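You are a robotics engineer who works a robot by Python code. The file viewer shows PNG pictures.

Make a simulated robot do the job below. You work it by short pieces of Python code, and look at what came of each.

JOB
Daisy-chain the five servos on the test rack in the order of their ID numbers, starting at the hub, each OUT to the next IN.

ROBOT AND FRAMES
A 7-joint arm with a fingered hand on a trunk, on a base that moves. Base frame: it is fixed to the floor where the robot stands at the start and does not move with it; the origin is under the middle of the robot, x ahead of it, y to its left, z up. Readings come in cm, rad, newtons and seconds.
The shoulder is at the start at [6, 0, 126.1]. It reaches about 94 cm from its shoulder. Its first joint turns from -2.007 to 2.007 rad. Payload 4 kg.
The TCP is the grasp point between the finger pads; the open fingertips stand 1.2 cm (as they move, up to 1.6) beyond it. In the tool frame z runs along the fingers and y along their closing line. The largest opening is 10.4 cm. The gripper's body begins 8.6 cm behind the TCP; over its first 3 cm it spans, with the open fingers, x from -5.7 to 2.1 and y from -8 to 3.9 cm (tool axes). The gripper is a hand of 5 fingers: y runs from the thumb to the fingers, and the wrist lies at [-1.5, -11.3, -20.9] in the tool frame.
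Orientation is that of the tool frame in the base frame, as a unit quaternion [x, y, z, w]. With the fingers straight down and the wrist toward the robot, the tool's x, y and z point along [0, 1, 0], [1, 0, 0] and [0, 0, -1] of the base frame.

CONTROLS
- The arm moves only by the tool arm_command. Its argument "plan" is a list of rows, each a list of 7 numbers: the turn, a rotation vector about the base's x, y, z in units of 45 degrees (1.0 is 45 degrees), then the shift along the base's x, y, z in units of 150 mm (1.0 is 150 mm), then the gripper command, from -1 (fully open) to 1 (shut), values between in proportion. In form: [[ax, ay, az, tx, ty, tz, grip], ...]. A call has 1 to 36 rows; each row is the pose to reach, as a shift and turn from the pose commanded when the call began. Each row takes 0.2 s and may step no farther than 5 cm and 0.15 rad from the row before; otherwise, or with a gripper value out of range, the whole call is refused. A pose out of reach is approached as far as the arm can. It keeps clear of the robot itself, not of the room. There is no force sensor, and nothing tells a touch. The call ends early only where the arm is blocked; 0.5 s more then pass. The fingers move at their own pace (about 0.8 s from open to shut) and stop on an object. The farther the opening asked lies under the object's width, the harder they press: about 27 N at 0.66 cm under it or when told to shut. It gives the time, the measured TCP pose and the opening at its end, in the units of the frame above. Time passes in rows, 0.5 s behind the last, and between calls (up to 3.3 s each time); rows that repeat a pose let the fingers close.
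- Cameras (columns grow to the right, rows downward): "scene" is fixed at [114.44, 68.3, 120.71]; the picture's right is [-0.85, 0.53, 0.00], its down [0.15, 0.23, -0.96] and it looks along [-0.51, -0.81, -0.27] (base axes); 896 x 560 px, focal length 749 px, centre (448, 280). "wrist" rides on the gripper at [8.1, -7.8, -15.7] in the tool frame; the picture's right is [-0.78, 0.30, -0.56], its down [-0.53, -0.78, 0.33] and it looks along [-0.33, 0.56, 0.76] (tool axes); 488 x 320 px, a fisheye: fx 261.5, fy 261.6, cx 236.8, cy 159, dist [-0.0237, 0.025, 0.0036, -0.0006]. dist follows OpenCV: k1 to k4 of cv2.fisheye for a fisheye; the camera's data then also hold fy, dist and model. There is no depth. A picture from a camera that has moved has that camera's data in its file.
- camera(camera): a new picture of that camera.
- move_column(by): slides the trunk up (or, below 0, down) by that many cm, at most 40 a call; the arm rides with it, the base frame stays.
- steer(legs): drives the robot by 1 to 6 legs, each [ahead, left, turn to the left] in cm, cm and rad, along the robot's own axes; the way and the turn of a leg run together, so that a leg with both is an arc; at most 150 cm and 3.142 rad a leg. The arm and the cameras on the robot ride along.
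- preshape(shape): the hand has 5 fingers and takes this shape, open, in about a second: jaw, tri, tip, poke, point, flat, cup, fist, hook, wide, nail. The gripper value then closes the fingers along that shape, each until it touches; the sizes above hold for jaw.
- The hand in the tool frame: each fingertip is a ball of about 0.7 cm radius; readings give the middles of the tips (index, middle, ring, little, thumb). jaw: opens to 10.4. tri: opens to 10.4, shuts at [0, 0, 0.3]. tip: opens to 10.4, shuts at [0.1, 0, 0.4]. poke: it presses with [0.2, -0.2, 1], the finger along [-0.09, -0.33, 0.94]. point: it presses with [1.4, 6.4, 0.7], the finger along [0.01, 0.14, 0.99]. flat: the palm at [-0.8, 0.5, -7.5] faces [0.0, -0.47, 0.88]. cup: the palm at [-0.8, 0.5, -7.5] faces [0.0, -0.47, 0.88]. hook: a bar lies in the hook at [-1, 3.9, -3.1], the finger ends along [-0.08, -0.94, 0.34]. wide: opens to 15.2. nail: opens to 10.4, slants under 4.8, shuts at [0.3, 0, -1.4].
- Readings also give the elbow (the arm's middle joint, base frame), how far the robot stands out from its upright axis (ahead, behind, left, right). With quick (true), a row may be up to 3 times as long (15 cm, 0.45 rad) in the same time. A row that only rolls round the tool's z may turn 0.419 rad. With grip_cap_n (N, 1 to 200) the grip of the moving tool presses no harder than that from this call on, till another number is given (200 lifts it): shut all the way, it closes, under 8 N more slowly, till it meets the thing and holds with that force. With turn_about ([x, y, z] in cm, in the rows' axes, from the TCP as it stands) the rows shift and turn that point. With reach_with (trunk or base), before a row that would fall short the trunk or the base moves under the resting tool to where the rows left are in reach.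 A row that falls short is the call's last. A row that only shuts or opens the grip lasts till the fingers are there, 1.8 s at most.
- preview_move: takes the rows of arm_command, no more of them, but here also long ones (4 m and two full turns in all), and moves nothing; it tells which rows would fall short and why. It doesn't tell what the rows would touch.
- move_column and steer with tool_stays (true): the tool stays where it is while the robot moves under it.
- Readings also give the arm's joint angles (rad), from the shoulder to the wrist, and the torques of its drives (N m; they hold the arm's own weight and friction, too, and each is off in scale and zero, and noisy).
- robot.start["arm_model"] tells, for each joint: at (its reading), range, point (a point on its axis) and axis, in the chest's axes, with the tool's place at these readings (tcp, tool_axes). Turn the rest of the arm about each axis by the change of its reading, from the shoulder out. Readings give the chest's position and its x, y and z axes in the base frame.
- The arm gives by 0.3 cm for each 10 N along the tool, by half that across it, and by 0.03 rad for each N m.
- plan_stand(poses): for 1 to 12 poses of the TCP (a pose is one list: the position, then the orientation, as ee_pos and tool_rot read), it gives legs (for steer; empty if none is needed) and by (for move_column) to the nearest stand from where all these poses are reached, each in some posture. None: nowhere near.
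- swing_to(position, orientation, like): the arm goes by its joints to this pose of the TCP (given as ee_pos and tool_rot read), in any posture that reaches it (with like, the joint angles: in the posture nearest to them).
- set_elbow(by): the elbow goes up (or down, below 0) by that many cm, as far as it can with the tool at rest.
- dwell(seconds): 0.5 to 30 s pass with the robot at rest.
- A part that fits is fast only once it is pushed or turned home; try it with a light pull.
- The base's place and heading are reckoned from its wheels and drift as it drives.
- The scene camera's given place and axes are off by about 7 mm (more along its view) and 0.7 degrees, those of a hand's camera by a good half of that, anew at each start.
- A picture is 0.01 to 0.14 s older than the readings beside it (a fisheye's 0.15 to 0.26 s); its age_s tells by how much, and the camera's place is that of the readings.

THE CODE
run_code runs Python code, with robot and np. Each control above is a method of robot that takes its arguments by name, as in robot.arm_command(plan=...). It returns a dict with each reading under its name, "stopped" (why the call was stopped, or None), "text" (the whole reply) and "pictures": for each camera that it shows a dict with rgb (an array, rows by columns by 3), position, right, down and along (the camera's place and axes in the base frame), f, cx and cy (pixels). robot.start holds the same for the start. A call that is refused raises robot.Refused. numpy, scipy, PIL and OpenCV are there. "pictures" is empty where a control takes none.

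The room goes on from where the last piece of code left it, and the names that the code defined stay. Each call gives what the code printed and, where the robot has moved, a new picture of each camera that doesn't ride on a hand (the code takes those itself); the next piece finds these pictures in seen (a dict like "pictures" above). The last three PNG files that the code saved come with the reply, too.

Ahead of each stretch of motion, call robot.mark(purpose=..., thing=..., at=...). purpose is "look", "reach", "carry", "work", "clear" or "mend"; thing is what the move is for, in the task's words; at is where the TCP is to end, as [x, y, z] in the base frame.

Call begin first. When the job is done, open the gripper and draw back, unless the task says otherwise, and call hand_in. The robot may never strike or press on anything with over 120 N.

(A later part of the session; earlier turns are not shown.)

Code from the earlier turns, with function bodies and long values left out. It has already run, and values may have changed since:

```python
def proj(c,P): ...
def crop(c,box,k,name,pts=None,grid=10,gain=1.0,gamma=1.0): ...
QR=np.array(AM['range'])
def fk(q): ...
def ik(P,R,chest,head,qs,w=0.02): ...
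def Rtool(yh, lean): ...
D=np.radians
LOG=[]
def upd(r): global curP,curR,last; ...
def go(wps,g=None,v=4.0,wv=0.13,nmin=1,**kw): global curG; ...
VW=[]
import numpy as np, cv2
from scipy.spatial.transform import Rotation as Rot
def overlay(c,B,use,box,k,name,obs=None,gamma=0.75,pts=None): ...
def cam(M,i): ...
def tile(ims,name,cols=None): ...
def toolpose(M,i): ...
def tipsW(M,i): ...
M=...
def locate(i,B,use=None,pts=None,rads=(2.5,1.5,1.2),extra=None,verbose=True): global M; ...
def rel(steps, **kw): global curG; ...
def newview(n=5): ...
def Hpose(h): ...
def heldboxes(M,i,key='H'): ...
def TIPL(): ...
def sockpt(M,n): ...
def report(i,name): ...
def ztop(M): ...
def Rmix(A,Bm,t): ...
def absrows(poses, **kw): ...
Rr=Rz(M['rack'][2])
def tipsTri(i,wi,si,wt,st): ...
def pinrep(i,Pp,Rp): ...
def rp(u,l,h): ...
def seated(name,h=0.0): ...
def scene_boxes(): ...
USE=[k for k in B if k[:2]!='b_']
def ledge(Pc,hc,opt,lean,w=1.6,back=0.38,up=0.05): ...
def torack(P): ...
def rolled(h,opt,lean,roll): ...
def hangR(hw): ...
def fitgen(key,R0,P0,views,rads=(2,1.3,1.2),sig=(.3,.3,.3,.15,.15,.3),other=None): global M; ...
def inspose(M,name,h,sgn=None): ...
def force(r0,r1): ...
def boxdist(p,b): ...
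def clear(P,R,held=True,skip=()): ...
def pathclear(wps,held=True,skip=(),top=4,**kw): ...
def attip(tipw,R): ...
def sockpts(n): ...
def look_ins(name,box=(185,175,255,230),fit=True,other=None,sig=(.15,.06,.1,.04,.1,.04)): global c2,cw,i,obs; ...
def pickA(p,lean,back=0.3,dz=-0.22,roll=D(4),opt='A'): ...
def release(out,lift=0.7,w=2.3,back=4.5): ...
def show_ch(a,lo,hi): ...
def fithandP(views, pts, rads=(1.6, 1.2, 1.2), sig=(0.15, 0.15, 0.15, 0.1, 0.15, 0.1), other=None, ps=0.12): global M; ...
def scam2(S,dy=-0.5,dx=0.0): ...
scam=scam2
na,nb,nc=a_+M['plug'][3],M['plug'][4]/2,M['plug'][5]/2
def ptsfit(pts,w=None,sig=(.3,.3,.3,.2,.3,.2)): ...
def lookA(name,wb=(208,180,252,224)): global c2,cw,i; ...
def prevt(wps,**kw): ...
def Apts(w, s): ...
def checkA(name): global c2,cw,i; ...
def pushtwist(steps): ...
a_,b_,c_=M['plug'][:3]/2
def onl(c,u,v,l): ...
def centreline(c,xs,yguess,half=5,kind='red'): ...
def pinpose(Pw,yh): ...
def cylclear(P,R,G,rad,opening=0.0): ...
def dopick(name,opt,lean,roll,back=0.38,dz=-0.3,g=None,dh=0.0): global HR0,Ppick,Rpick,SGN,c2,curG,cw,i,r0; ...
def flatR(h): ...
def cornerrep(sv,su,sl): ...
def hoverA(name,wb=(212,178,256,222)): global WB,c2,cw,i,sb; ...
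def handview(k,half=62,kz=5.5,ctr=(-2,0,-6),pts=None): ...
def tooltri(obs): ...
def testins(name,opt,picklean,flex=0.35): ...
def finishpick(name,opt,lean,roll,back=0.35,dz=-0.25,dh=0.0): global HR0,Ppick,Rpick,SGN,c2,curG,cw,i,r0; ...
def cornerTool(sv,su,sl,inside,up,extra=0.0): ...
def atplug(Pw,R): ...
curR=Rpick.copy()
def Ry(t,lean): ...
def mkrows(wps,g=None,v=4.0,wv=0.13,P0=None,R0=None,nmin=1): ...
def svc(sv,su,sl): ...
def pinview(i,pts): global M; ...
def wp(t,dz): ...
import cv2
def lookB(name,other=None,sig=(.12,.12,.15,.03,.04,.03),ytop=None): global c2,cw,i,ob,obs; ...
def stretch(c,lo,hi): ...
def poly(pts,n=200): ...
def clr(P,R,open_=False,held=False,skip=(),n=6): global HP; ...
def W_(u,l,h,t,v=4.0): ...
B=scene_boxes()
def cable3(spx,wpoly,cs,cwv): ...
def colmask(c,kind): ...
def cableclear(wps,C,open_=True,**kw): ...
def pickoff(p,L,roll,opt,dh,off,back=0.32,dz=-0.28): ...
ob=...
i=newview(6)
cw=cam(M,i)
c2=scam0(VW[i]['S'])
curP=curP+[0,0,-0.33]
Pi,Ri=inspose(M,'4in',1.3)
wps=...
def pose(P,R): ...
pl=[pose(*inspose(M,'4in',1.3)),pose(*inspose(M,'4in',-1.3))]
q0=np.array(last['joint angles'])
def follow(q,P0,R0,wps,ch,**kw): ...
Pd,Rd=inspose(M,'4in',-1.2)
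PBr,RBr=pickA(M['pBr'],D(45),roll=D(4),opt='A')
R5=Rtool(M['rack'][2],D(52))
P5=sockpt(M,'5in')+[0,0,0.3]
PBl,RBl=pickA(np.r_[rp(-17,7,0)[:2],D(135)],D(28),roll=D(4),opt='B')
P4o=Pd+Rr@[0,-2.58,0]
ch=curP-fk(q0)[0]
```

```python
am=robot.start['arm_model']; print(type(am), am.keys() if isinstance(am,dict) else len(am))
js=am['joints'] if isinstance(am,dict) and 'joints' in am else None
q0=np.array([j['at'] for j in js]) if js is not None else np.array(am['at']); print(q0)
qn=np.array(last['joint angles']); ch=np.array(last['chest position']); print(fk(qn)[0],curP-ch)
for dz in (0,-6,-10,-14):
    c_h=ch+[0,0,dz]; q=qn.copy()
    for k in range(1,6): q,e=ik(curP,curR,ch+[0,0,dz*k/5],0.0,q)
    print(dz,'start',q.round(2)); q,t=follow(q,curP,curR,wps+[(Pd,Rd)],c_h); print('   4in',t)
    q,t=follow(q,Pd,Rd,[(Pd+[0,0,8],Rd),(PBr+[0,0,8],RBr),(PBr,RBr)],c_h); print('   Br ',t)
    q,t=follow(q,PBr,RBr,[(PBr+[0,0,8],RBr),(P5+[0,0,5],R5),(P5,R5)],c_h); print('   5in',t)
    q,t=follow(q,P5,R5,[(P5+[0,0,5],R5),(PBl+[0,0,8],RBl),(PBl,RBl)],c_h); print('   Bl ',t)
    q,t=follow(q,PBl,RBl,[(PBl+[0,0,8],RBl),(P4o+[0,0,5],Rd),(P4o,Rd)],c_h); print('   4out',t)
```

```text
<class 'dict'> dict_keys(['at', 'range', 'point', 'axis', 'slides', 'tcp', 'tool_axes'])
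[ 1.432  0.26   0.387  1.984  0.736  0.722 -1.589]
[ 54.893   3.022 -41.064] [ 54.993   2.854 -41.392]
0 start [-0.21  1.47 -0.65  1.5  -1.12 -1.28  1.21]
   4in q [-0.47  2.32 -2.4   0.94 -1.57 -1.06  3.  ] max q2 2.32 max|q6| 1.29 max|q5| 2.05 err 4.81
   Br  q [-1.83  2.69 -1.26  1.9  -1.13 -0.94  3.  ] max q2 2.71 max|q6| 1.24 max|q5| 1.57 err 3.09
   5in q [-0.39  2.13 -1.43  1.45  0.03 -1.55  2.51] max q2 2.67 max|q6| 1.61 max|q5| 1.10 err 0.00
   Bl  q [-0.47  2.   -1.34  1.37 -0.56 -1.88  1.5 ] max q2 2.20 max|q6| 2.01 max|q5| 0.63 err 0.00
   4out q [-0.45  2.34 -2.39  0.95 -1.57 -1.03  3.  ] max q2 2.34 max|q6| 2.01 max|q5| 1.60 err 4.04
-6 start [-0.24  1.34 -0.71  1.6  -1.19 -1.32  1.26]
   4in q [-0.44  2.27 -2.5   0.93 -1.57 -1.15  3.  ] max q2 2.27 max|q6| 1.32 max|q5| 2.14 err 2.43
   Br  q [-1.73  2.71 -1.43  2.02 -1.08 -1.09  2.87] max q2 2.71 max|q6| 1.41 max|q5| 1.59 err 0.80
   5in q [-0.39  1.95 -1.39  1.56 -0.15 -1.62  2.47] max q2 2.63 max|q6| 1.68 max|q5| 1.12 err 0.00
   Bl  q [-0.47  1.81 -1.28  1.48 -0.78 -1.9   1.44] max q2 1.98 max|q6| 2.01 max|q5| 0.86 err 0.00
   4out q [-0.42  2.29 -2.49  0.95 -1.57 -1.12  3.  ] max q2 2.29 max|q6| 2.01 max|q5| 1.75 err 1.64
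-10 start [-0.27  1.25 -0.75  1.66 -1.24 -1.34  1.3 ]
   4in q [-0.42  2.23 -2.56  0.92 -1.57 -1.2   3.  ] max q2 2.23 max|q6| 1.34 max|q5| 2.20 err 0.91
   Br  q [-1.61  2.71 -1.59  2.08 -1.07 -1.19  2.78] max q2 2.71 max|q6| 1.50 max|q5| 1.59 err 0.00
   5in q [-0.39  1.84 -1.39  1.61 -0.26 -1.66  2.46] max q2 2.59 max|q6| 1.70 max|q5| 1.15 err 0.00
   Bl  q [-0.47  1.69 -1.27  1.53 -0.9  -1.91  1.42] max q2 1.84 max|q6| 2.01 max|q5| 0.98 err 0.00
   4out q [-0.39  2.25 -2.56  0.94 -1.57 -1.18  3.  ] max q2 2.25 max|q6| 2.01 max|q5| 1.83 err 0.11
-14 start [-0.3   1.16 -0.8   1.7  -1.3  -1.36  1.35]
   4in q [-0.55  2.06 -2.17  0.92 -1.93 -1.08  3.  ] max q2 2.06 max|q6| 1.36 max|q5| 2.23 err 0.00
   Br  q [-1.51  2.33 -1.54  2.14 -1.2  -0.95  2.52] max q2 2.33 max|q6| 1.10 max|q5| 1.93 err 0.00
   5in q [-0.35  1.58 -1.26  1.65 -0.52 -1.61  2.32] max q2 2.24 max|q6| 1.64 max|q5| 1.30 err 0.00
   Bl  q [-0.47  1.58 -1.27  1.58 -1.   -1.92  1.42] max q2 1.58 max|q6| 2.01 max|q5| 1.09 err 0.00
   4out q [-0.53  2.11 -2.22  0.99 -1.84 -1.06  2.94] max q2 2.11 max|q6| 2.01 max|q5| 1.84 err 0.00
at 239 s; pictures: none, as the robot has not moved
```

```python
qf,e=ik(Pd,Rd,ch,0.0,np.array([-0.3,1.7,-0.95,0.9,-0.3,0.5,0.9])); print(qf.round(2),e)
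qh,e=ik(Pi,Ri,ch,0.0,qf)
def RJ(t,qa,qb,Ra,Rb):
    R=fk(qa*(1-t)+qb*t)[1]; Ca=Ra@fk(qa)[1].T; Cb=Rb@fk(qb)[1].T
    return Rmix(Ca,Cb,t)@R
def WJ(u,l,h,t,v=4.0):
    R=RJ(t,qn,qh,curR,Ri); return (atplug(rp(u,l,h),R),R,v)
for t in (0.2,0.4,0.6,0.8):
    R=Rr.T@RJ(t,qn,qh,curR,Ri); print(t,'y',R[:,1].round(2),'z',R[:,2].round(2))
wps=[(curP+Rr@[0,0,1.6],curR,1.0),WJ(-14.3,7.3,5.5,0.1,3.0),WJ(-12,7,9,0.25),WJ(-8.5,6.4,10.8,0.4),WJ(-5,5.8,11.2,0.55),WJ(-1.5,5.2,11,0.7),WJ(1.8,3.9,10.2,0.83),WJ(4.0,2.4,8.8,0.94),(Pi+[0,0,0.9],Ri,2.5),(Pi,Ri,1.2)]
print(follow(qn,curP,curR,wps+[(Pd,Rd)],ch)[1])
pathclear(wps,skip=('idx','thumb','nose','plug','dip','tip'),wv=0.14); print(prevt(wps+[(Pd,Rd)],wv=0.14))
```

```text
[-0.43  1.81 -0.94  0.6  -0.37  0.94  0.63] 3.130225728331648e-05
0.2 y [0.72 0.69 0.01] z [ 0.01 -0.   -1.  ]
0.4 y [ 0.8   0.6  -0.02] z [ 0.23 -0.33 -0.91]
0.6 y [ 0.89  0.46 -0.03] z [ 0.29 -0.61 -0.73]
0.8 y [ 0.96  0.27 -0.03] z [ 0.21 -0.81 -0.54]
q [-0.37  1.75 -0.67  0.6  -0.69  0.99  0.72] max q2 1.75 max|q6| 1.29 max|q5| 1.13 err 0.00
rows 16 [('rpip', (1.3, 'table', 1)), ('lpip', (1.3, 'plate', 1)), ('rdip', (1.5, 'table', 1)), ('mpip', (1.7, 'table', 1)), ('mdip', (1.7, 'table', 1)), ('ldip', (1.9, 'table', 1))]
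(17, 'every row is in reach')
at 239 s; pictures: scene
```

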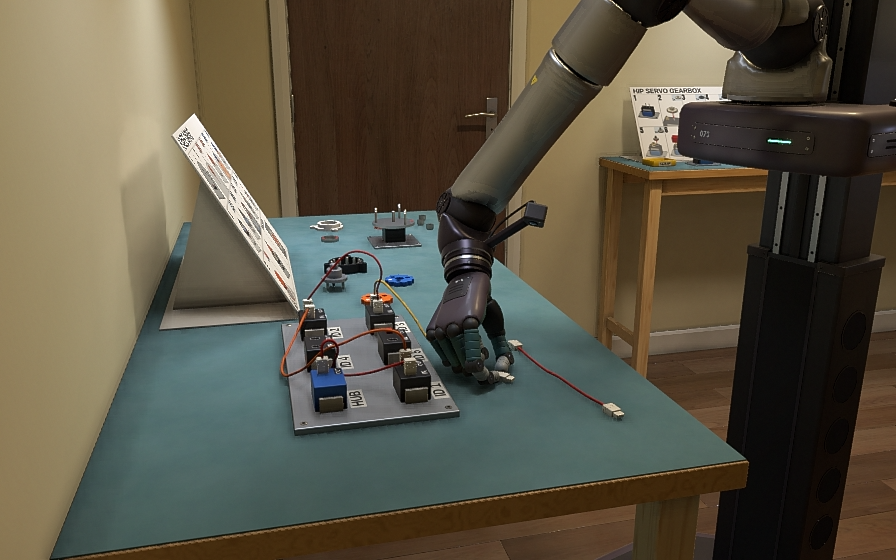

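```python
robot.mark(purpose='carry',thing='left plug of the yellow cable to ID4 IN',at=[float(x) for x in Pi])
r=go(wps,wv=0.14)
pm=np.zeros((320,488),np.uint8); cv2.fillPoly(pm,[np.array([(200,184),(246,184),(246,216),(200,216)])],1)
lookB('4in'); Bh=heldboxes(M,i)
tile([overlay(cw,{**B,**Bh},list(Bh)+['s4','k41'],(165,160,255,235),10,None,gamma=0.6,pts=proj(cw,sockpts('4in'))),overlay(c2,{**Bh},list(Bh),(298,305,348,355),15,None,gamma=0.6,pts=proj(c2,sockpts('4in')))],'a.png')
tile([overlay(cw,B,USE,(0,0,488,320),2,None,gamma=0.7,obs=ob),crop(c2,(260,240,500,430),3.4,None,grid=50,gamma=0.8)],'c.png')
```

```text
t 243.0 stopped None pos [84.15, -10.28, 91.29] rot [0.648, 0.52, -0.456, 0.319] w 0.38 tips [0.58, 0.87, -1.18] [0.35, -1.26, -1.57]
  q [-0.396, 1.658, -0.634, 0.716, -0.752, 0.955, 0.738] tau [-0.52, -23.27, -4.87, -4.07, -0.92, 0.51, 0.07] elbow [50.26, 13.57, 122.3] chest [12.39, 0.25, 125.41]
  rows 16 err [-0.18  0.18 -0.41] [0.15 0.31 0.1 ]
view 184 n 562 rms 0.91 corr [ 0.029  0.021  0.033  0.     0.001 -0.001] tool [ 84.204 -10.374  91.38 ]
tip - socket (u,l,h) [-0.158  0.041  0.982] axis tilt u,l [-0.4 -0.1] yaw 0.2
at 243 s; pictures: scene, a.png, c.png
```

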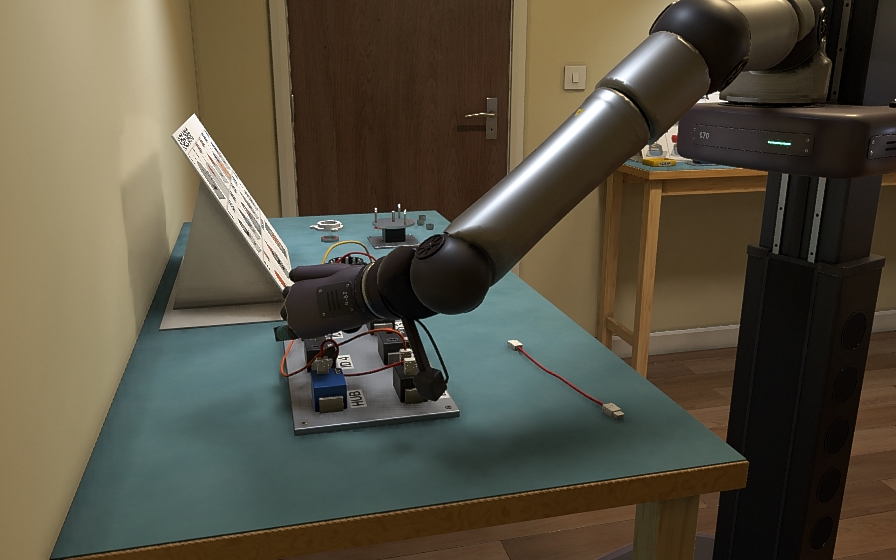

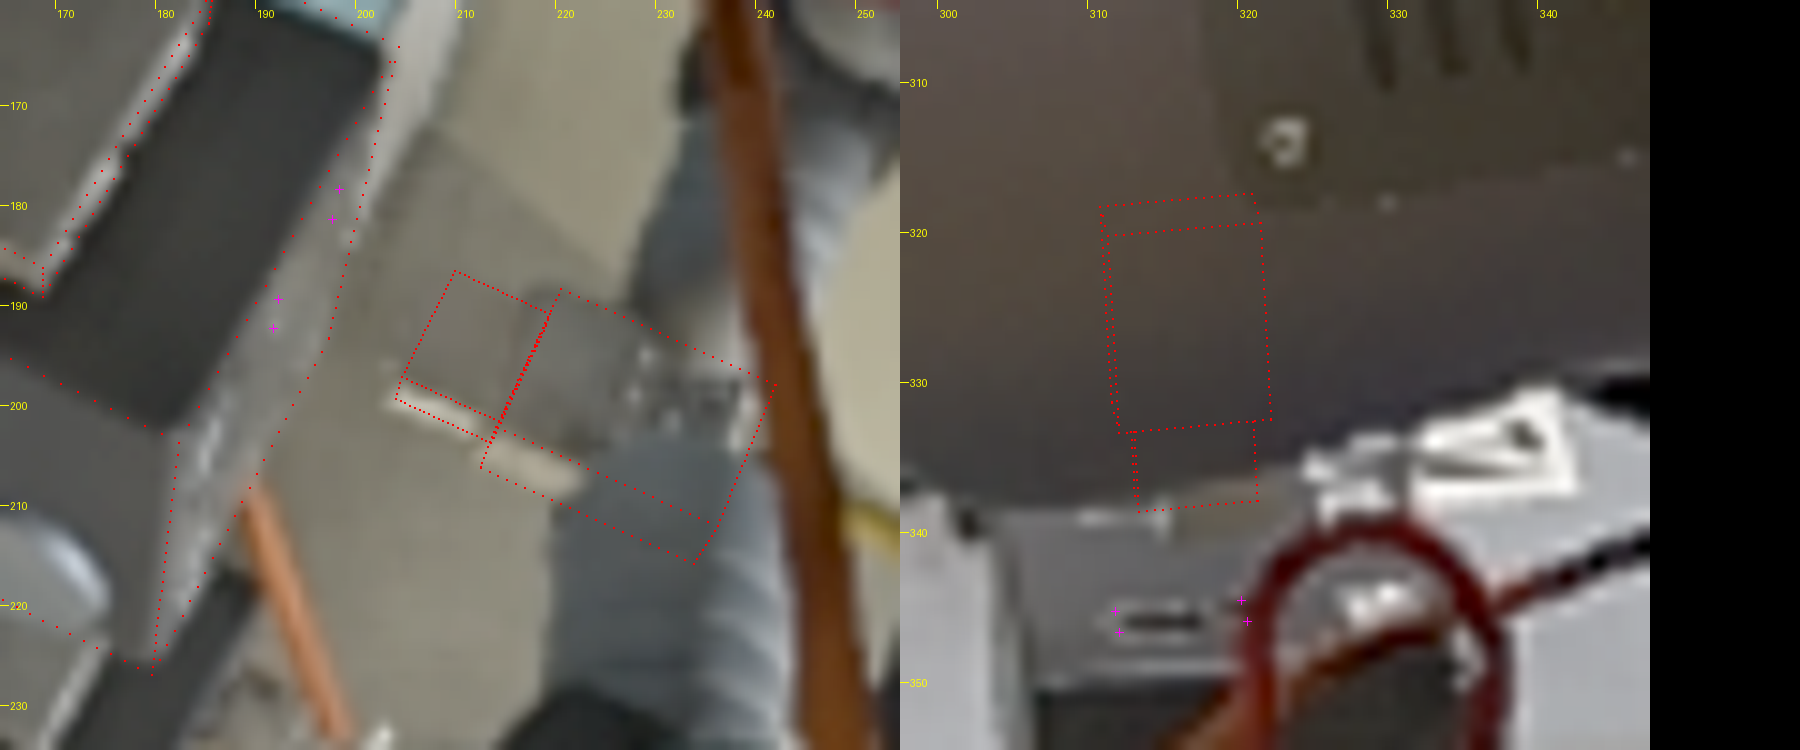

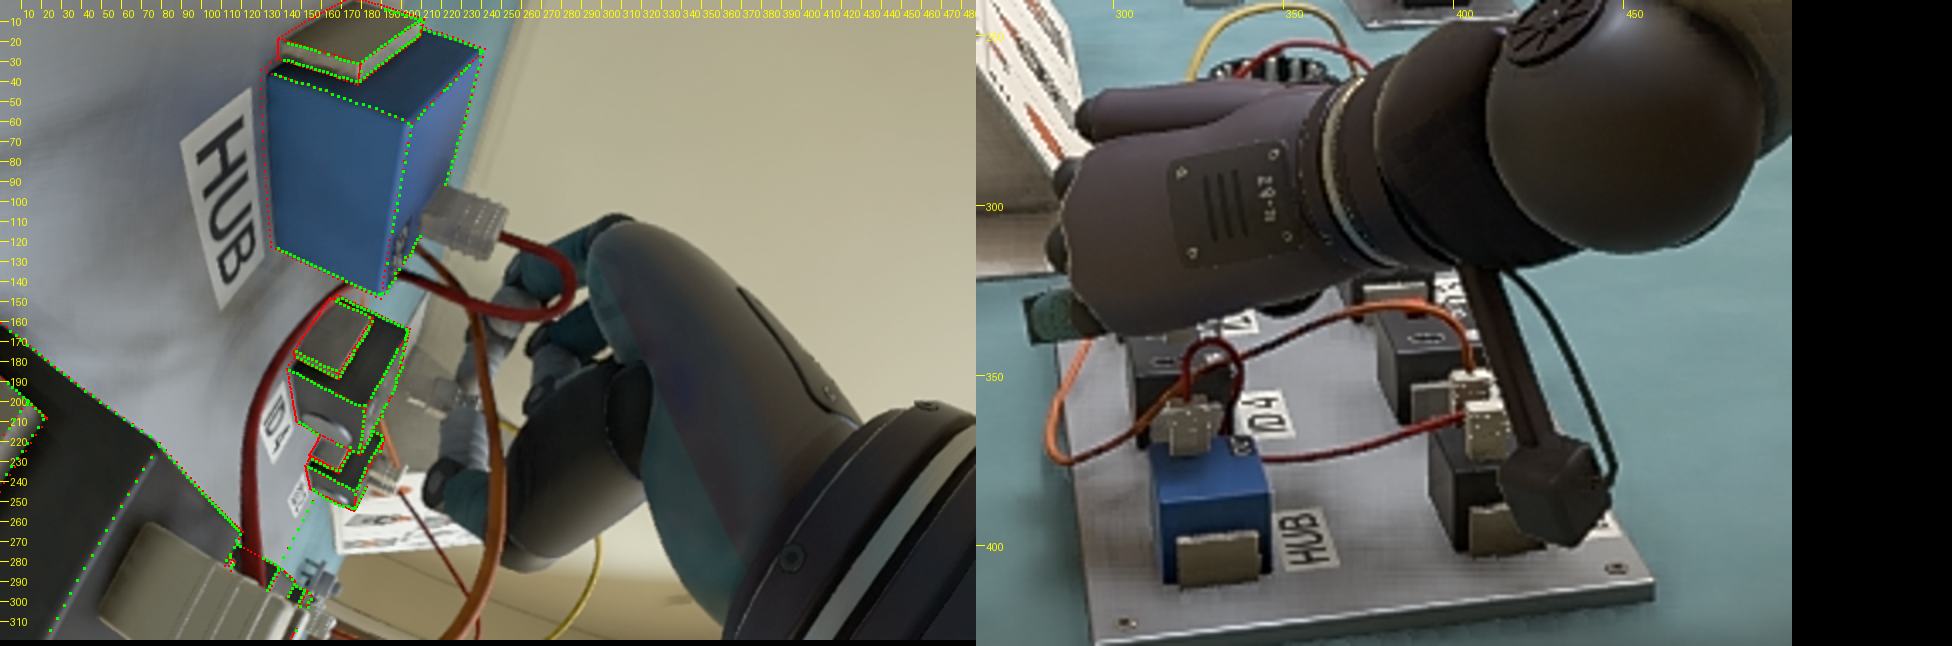

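```python
i=newview(20); ob=locate(i,B,USE+['b_hub'],extra=pm>0); cw=cam(M,i); c2=scam(VW[i]['S']); Bh=heldboxes(M,i)
tile([crop(stretch(cw,25,100),(196,178,246,216),20,None,grid=5),crop(stretch(c2,25,110),(304,328,334,352),30,None,grid=2,pts=proj(c2,sockpts('4in')+sockpts('4out')))],'a.png')
g=c2['rgb'].astype(float); print(np.arange(310,328)); print((g[334:344,310:328,0]-g[334:344,310:328,2]).round().astype(int)); print(g[334:344,310:328].mean(2).round().astype(int))
```

```text
view 185 n 596 rms 0.96 corr [0.02  0.026 0.04  0.    0.001 0.   ] tool [ 84.199 -10.383  91.381]
[310 311 312 313 314 315 316 317 318 319 320 321 322 323 324 325 326 327]
[[ 3  3  4  3  4  3  3  3  2  3  3  3  2  0 -1 -1 -1 -3]
 [ 3  3  3  4  4  4  4  3  3  3  4  3  2  1 -1  0 -1 -2]
 [ 3  3  4  4  4  4  4  4  5  6  6  7  6  3  1  0  0  0]
 [ 3  3  4  4  3  3  5  7  9 11 12 12 11  7  2  0  1  1]
 [ 3  3  4  4  2  4  7 11 13 15 15 16 14  9  4  3  3  4]
 [ 2  2  2  2  2  4  9 13 14 16 15 14 12 10  8  9 11 13]
 [ 1  1  1  0  0  2  7 11 12 11  9  9  8 10 14 19 21 22]
 [ 0  0  0  0  0  1  4  5  5  4  3  4  7 13 19 22 22 19]
 [ 0  0 -1 -1  0  0  1  1  0 -1 -1  4 11 17 19 16 11  8]
 [ 1  0  0  0  0  0 -1 -1 -1 -1  2 10 18 21 16  7  3  0]]
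[[ 23  23  23  23  23  23  23  22  22  22  21  20  20  20  18  25  19  32]
 [ 23  23  24  24  23  23  23  23  22  22  21  20  20  21  27 103  80  81]
 [ 24  24  23  24  23  23  24  23  22  24  25  27  44  50  65 176 163  96]
 [ 21  23  23  25  24  29  29  35  44  51  53  55  57  56  51  61 107 122]
 [ 33  35  34  39  39  68  47  48  48  47  48  49  50  53  54  61 189 157]
 [103  92  73  65  79 109  46  44  46  47  47  47  48  54  61  44 121  41]
 [ 55  53  53  52  52  74  40  43  45  45  46  50  53  64  41  20  33  13]
 [ 56  54  55  55  52  53  46  48  51  52  51  57  62  29  15  10  10  20]
 [ 57  55  55  54  54  53  53  51  51  48  49  57  29   6   6  19  51  62]
 [ 56  54  54  53  54  52  51  51  50  49  52  52  15   7  20  68  55  50]]
at 243 s; pictures: a.png
```

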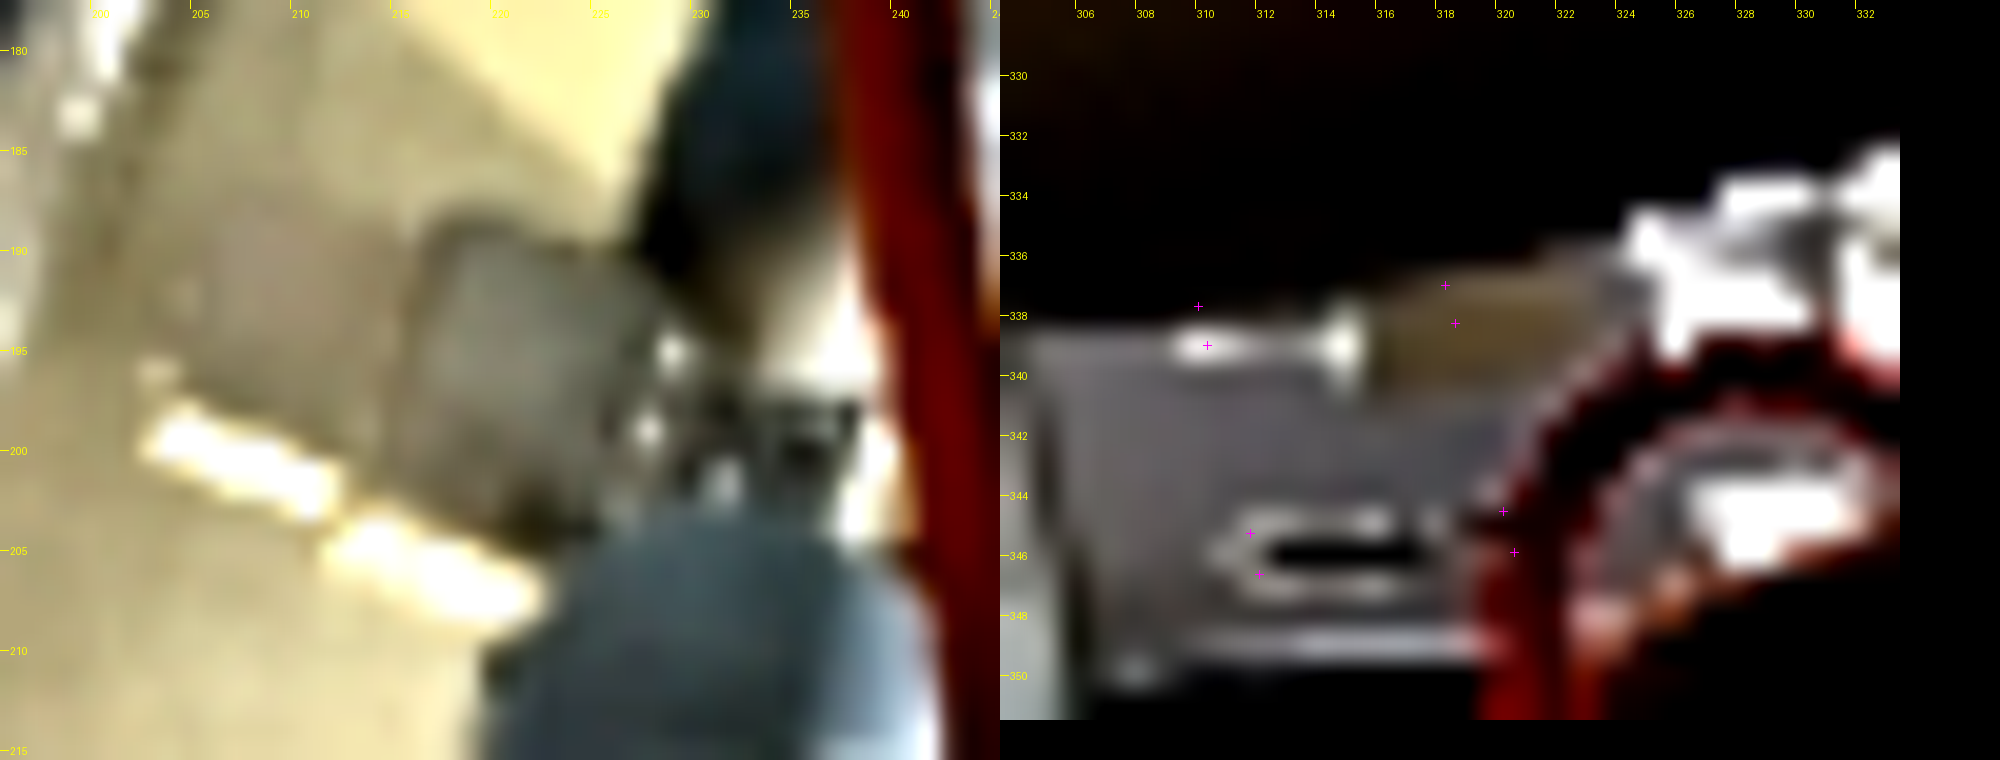

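```python
W=[([na,nb,nc],(203.9,197.7)),([na,nb,-nc],(202.8,200.0)),([a_,-b_,c_],(217.8,187.9)),([a_,b_,c_],(213.4,202.6)),([a_,b_,-c_],(211.9,205.8)),([na,-nb,nc],(207.5,187.3))]
S_=[([na,-nb,nc],(315.6,340.7)),([na,nb,nc],(323.7,339.9))]
pts=[(cw,p,np.array(x),i) for p,x in W]+[(c2,p,np.array(x),i) for p,x in S_]
Hq=M['H'].copy()
ptsfit(pts,w=[1,1,1,1,1,.4,1,.7],sig=(.4,.4,.4,.08,.15,.1)); report(i,'4in'); Bh=heldboxes(M,i)
tile([overlay(stretch(cw,25,110),Bh,list(Bh),(196,178,246,216),20,None,gamma=1),overlay(stretch(c2,20,110),{**B,**Bh},list(Bh)+['s4'],(300,325,340,355),24,None,gamma=1,pts=proj(c2,sockpts('4in')))],'a.png')
print((tipsW(M,i)-sockpt(M,'4in'))@Rr, torack(cw['position']))
```

```text
H [ 0.749 -0.272 -0.883] [ 0.4  6.4 -5. ] res [-0.6  0.3 -0.3  0.   0.6 -0.5  0.2 -0.3 -0.2  0.3 -0.1 -0.9  0.1 -0.3 -0.2 -1.1] pinch [-0.673 -0.065  0.504]
tip - socket (u,l,h) [-0.387  0.317  0.885] axis tilt u,l [-7.1  2.2] yaw 1.5
[[ 0.944  0.533  2.596]
 [-1.172  0.691  3.085]] [-3.405 17.352  5.759]
at 243 s; pictures: a.png
```

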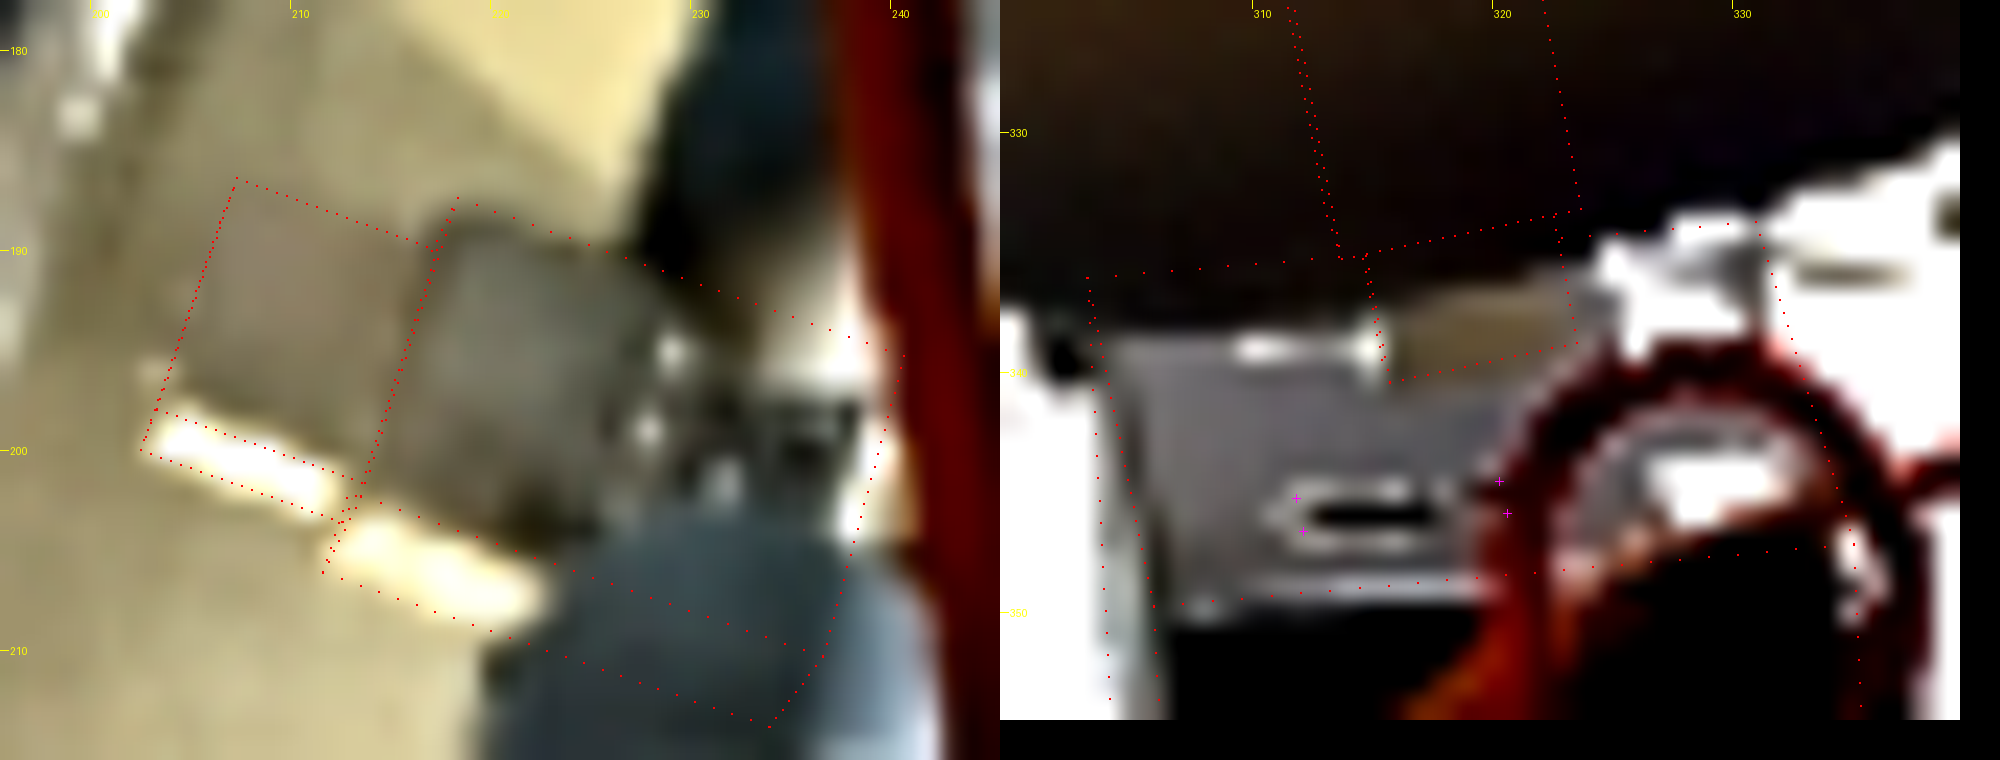

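```python
def tipmove2(name,h,du,dl,tu=0,tl=0,yaw=0,n=3):
    # tu, tl: degrees by which the nose swings toward +u, +l
    Pt,Rt=toolpose(M,i); p_,r_=Hpose(M['H']); tip=Rt@(p_+r_[:,0]*TIPL()); rv=Rr@np.radians([tl,-tu,yaw])
    d=sockpt(M,name)+Rr@[du,dl,h]-(Pt+tip); st=[]
    for k in range(1,n+1):
        a=min(1,k/max(1,n-1)); Rk=Rot.from_rotvec(rv*a).as_matrix(); st.append((np.r_[d[:2]*a,d[2]*k/n]+tip-Rk@tip,rv*a,None))
    print('shift',Rr.T@d); return rel(st)
robot.mark(purpose='carry',thing='left plug of the yellow cable to ID4 IN',at=[float(x) for x in inspose(M,'4in',0.25)[0]])
r=tipmove2('4in',0.3,0.03,-0.05,tu=5.5,tl=0,yaw=-1); r0=LOG[-1]
i=newview(2); i=newview(20); ob=locate(i,B,USE+['b_hub'],extra=pm>0); cw=cam(M,i); c2=scam(VW[i]['S']); Bh=heldboxes(M,i); report(i,'4in'); print('cam',torack(cw['position']))
tile([overlay(stretch(cw,20,120),{**B,**Bh},list(Bh)+['s4'],(186,176,246,220),17,None,gamma=1,pts=proj(cw,sockpts('4in'))),overlay(stretch(c2,15,110),{**B,**Bh},list(Bh)+['s4'],(300,328,336,356),26,None,gamma=1,pts=proj(c2,sockpts('4in')))],'a.png')
tile([crop(stretch(cw,20,120),(186,176,246,220),17,None,grid=5),crop(stretch(c2,15,110),(300,328,336,356),26,None,grid=2)],'b.png')
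```

```text
shift [ 0.417 -0.367 -0.585]
t 244.0 stopped None pos [84.29, -10.76, 90.81] rot [0.668, 0.492, -0.435, 0.35] w 0.38 tips [0.58, 0.87, -1.18] [0.34, -1.25, -1.53]
  q [-0.408, 1.705, -0.682, 0.693, -0.764, 0.976, 0.859] tau [-0.1, -23.42, -4.53, -4.01, -0.84, 0.72, 0.06] elbow [50.11, 13.51, 120.77] chest [12.39, 0.25, 125.41]
view 187 n 439 rms 1.15 corr [-0.087 -0.004  0.048 -0.001  0.011 -0.002] tool [ 84.321 -10.718  90.916]
tip - socket (u,l,h) [0.044 0.029 0.366] axis tilt u,l [-1.1  1.9] yaw 0.7
cam [-2.851 17.169  4.312]
at 244 s; pictures: scene
```

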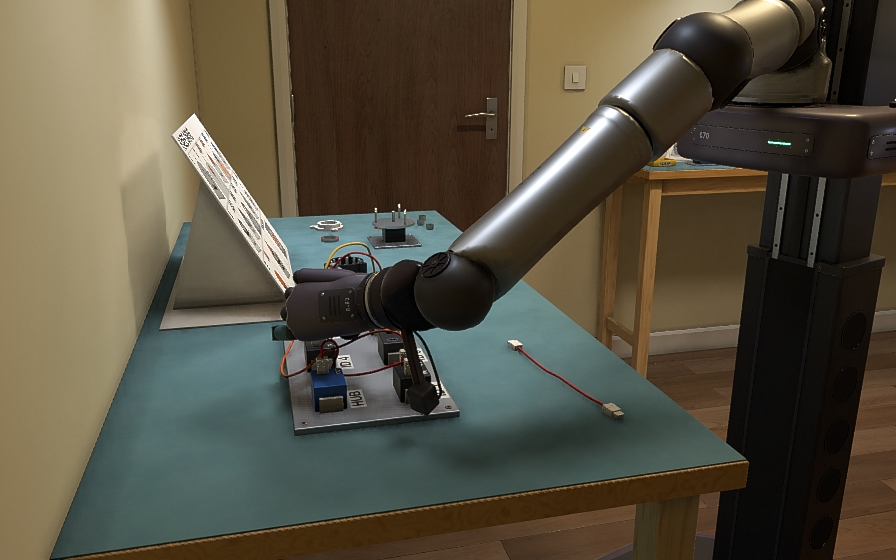

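```python
tile([overlay(stretch(cw,20,120),{**B,**Bh},list(Bh)+['s4'],(186,176,246,220),16,None,gamma=1,pts=proj(cw,sockpts('4in'))),overlay(stretch(c2,15,110),{**B,**Bh},list(Bh)+['s4'],(300,328,336,356),25,None,gamma=1,pts=proj(c2,sockpts('4in')))],'a1.png')
tile([crop(stretch(cw,20,120),(186,176,246,220),16,None,grid=5),crop(stretch(c2,15,110),(300,328,336,356),25,None,grid=2)],'b1.png')
overlay(cw,B,USE+['b_hub'],(60,0,300,320),3.2,'c1.png',gamma=0.7,obs=ob)
```

```text
at 244 s; pictures: a1.png, b1.png, c1.png
```

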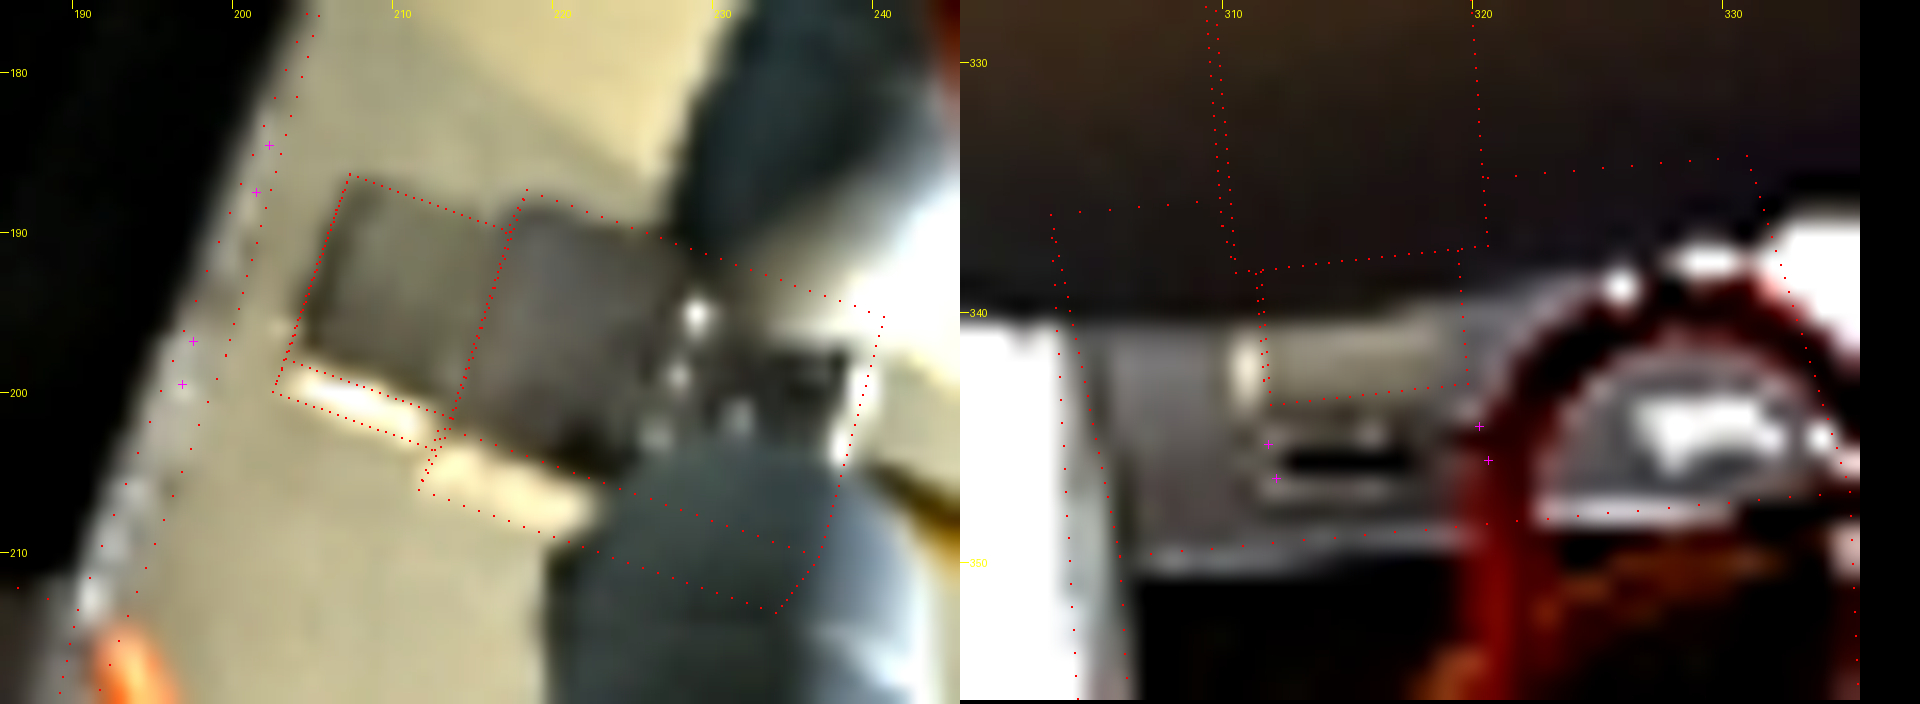

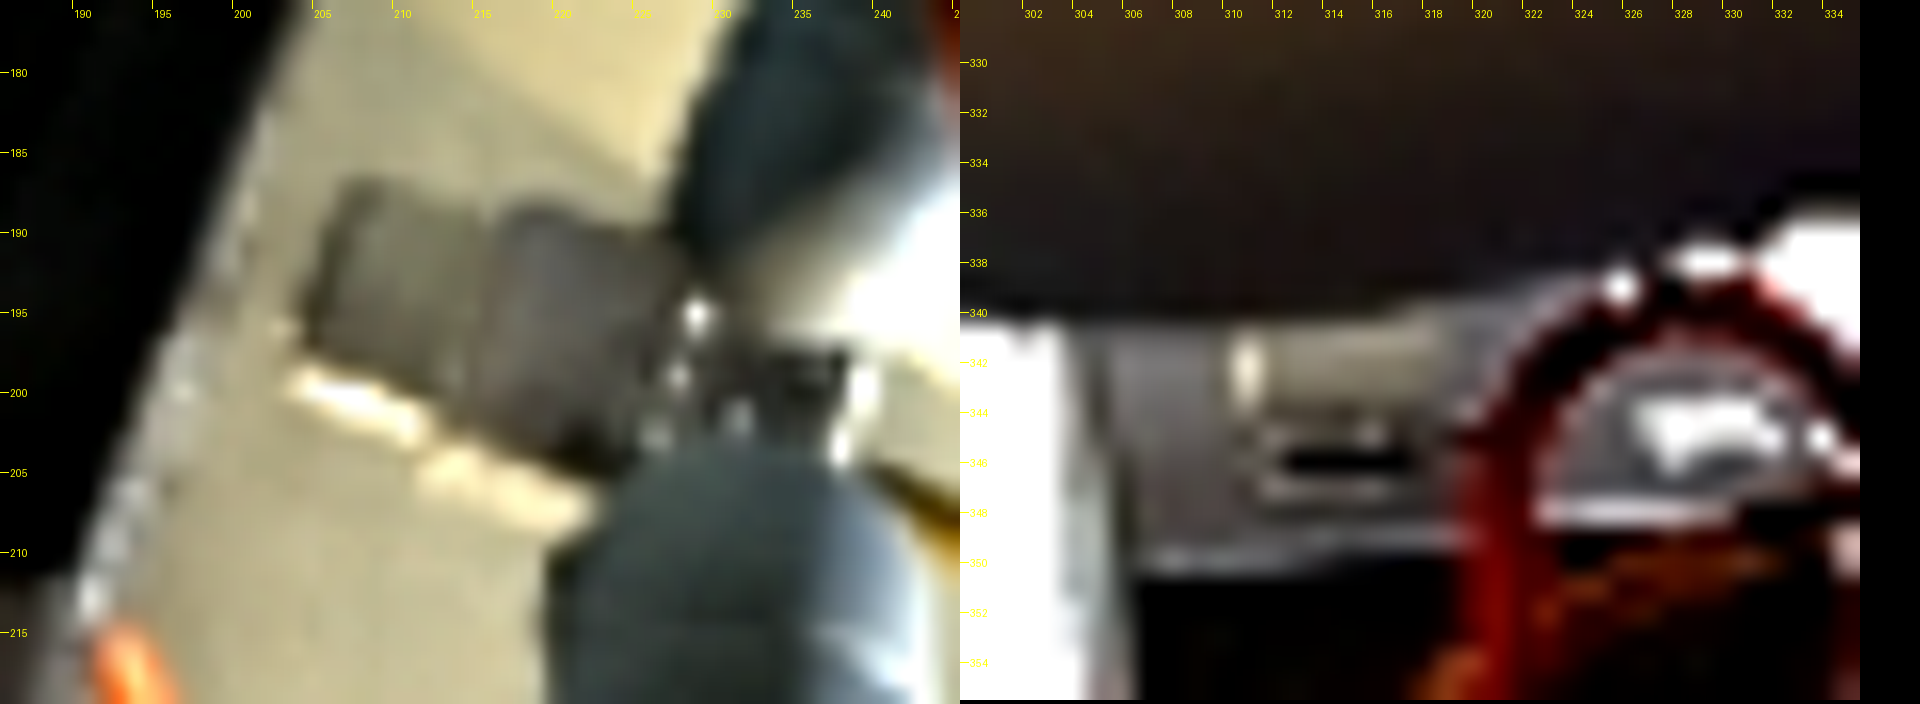

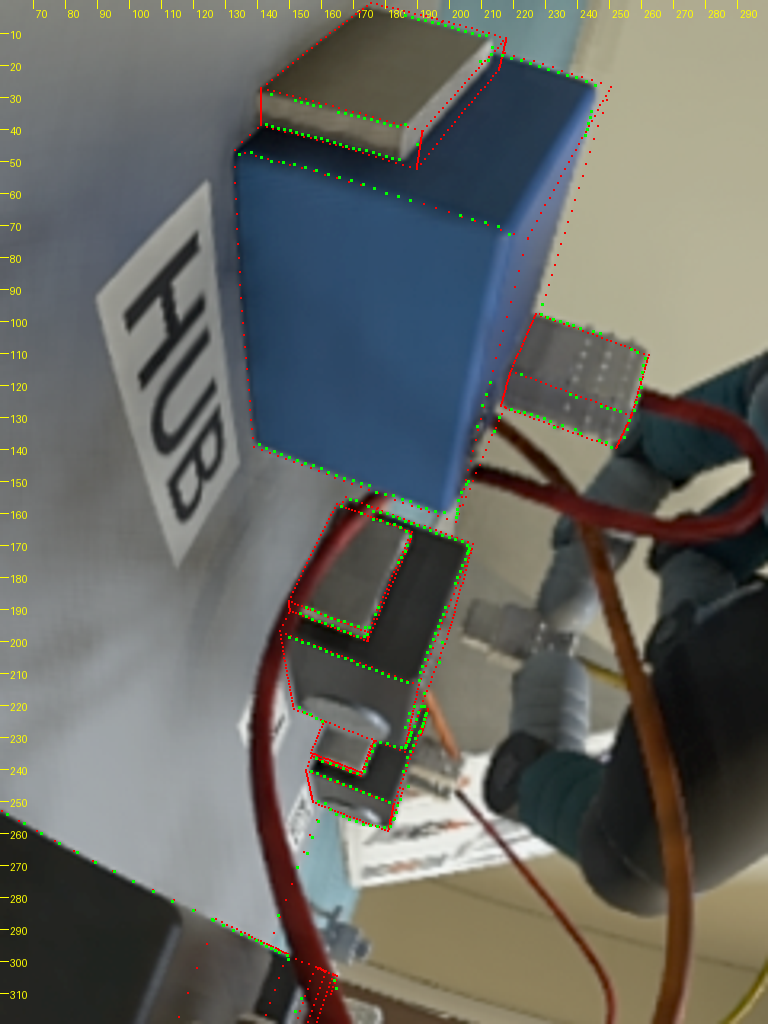

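```python
M['v%d'%i]=np.zeros(6); ob=locate(i,B,USE,extra=pm>0,rads=(4,3,2,1.5,1.2)); cw=cam(M,i)
W=[([na,nb,nc],(203.9,197.7)),([na,nb,-nc],(202.9,200.0)),([a_,-b_,c_],(217.8,187.6)),([a_,b_,c_],(213.4,202.6)),([a_,b_,-c_],(211.7,205.8)),([na,-nb,nc],(207.2,186.3))]
S_=[([na,-nb,nc],(311.55,343.95)),([na,nb,nc],(319.5,343.2))]
pts=[(cw,p,np.array(x),i) for p,x in W]+[(c2,p,np.array(x),i) for p,x in S_]
report(i,'4in'); ptsfit(pts,w=[1,1,1,1,1,1,1.5,.7],sig=(.2,.2,.2,.04,.06,.04)); report(i,'4in'); Bh=heldboxes(M,i)
overlay(cw,{**B,**Bh},USE+['b_hub']+list(Bh),(100,0,300,270),4,'c1.png',gamma=0.7,obs=ob)
print('cam',torack(cw['position']), proj(c2,sockpts('4in')))
```

```text
view 187 n 509 rms 1.0 corr [ 0.092  0.065  0.074  0.002  0.003 -0.   ] tool [ 84.327 -10.753  90.942]
tip - socket (u,l,h) [0.053 0.012 0.402] axis tilt u,l [-1.3  2.3] yaw 0.7
H [ 0.749 -0.235 -0.844] [-0.   7.4 -6.3] res [-0.6  0.2 -0.4 -0.1  0.4 -0.4  0.2 -0.4 -0.1  0.1 -0.1 -0.1  0.2 -0.4  0.1 -0.8] pinch [-0.676 -0.022  0.55 ]
tip - socket (u,l,h) [0.062 0.003 0.391] axis tilt u,l [-2.4  3.2] yaw 1.6
cam [-2.844 17.153  4.505] [[320.299 344.548]
 [320.649 345.91 ]
 [311.835 345.287]
 [312.145 346.656]]
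at 244 s; pictures: c1.png
```

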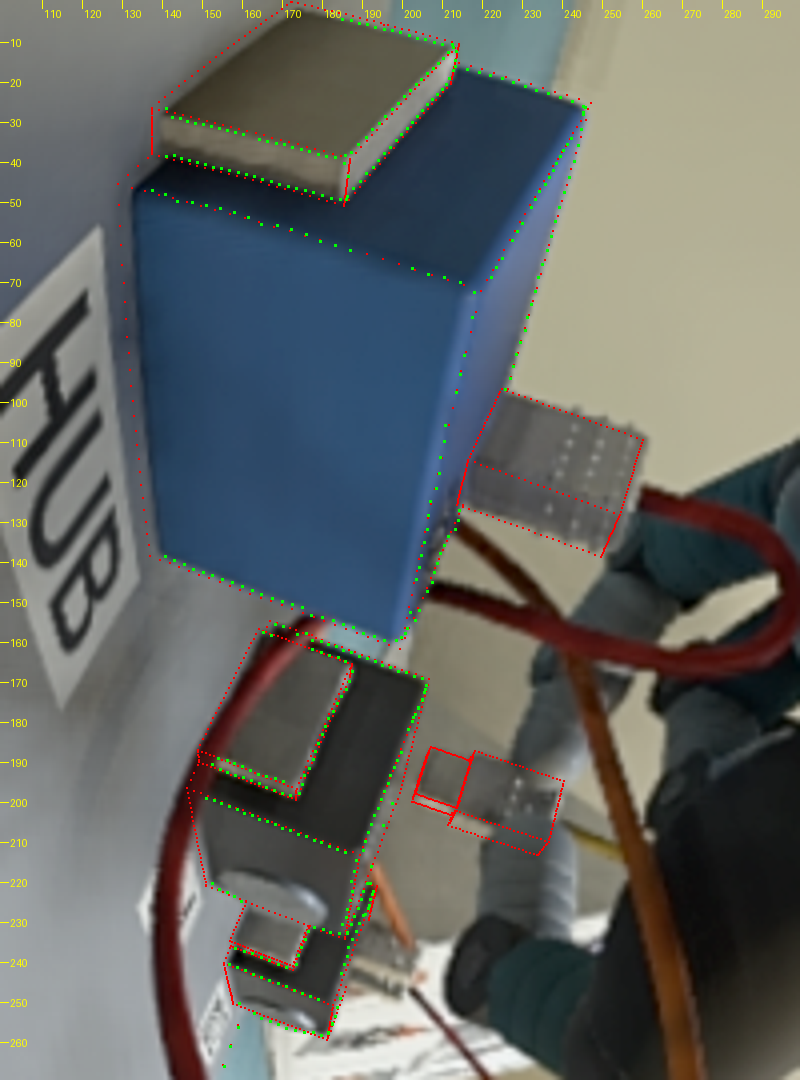

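```python
robot.mark(purpose='work',thing='push the yellow plug into ID4 IN',at=[float(x) for x in inspose(M,'4in',-0.72)[0]])
r0=LOG[-1]; d=Rr@[-0.07,-0.04,0]
r=rel([(d+[0,0,-0.25],None,None),(d+[0,0,-0.55],None,None),(d+[0,0,-0.85],None,None),(d+[0,0,-1.15],None,None)])
print(force(r0,LOG[-1]))
i=newview(2); i=newview(12); ob=locate(i,B,USE,extra=pm>0,rads=(4,3,2,1.5,1.2)); cw=cam(M,i); c2=scam(VW[i]['S']); Bh=heldboxes(M,i); report(i,'4in'); print('cam',torack(cw['position']))
tile([overlay(stretch(cw,20,120),{**B,**Bh},list(Bh)+['s4'],(190,176,250,220),16,None,gamma=1,pts=proj(cw,sockpts('4in'))),crop(stretch(cw,20,120),(190,176,250,220),16,None,grid=5)],'a2.png')
tile([crop(stretch(c2,10,110),(300,328,336,356),25,None,grid=2),crop(c2,(380,360,470,440),9,None,gamma=0.7)],'b2.png')
```

```text
t 245.2 stopped None pos [84.35, -10.65, 90.14] rot [0.668, 0.491, -0.433, 0.352] w 0.2 tips [0.33, 0.84, -1.24] [-0.06, -1.36, -1.44]
  q [-0.4, 1.73, -0.682, 0.66, -0.764, 0.988, 0.86] tau [0.75, -16.88, -0.62, -1.88, 0.82, -0.5, 0.21] elbow [50.0, 13.45, 119.76] chest [12.13, 0.32, 125.43]
(array([ 0.619,  1.119, 11.018]), np.float64(11.424321409694667))
view 189 n 485 rms 1.01 corr [-0.038 -0.035 -0.019  0.001  0.004 -0.001] tool [ 84.357 -10.555  90.178]
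tip - socket (u,l,h) [ 0.038  0.196 -0.377] axis tilt u,l [-2.1  3.1] yaw 1.7
cam [-2.896 17.334  3.671]
at 245 s; pictures: scene, a2.png, b2.png
```

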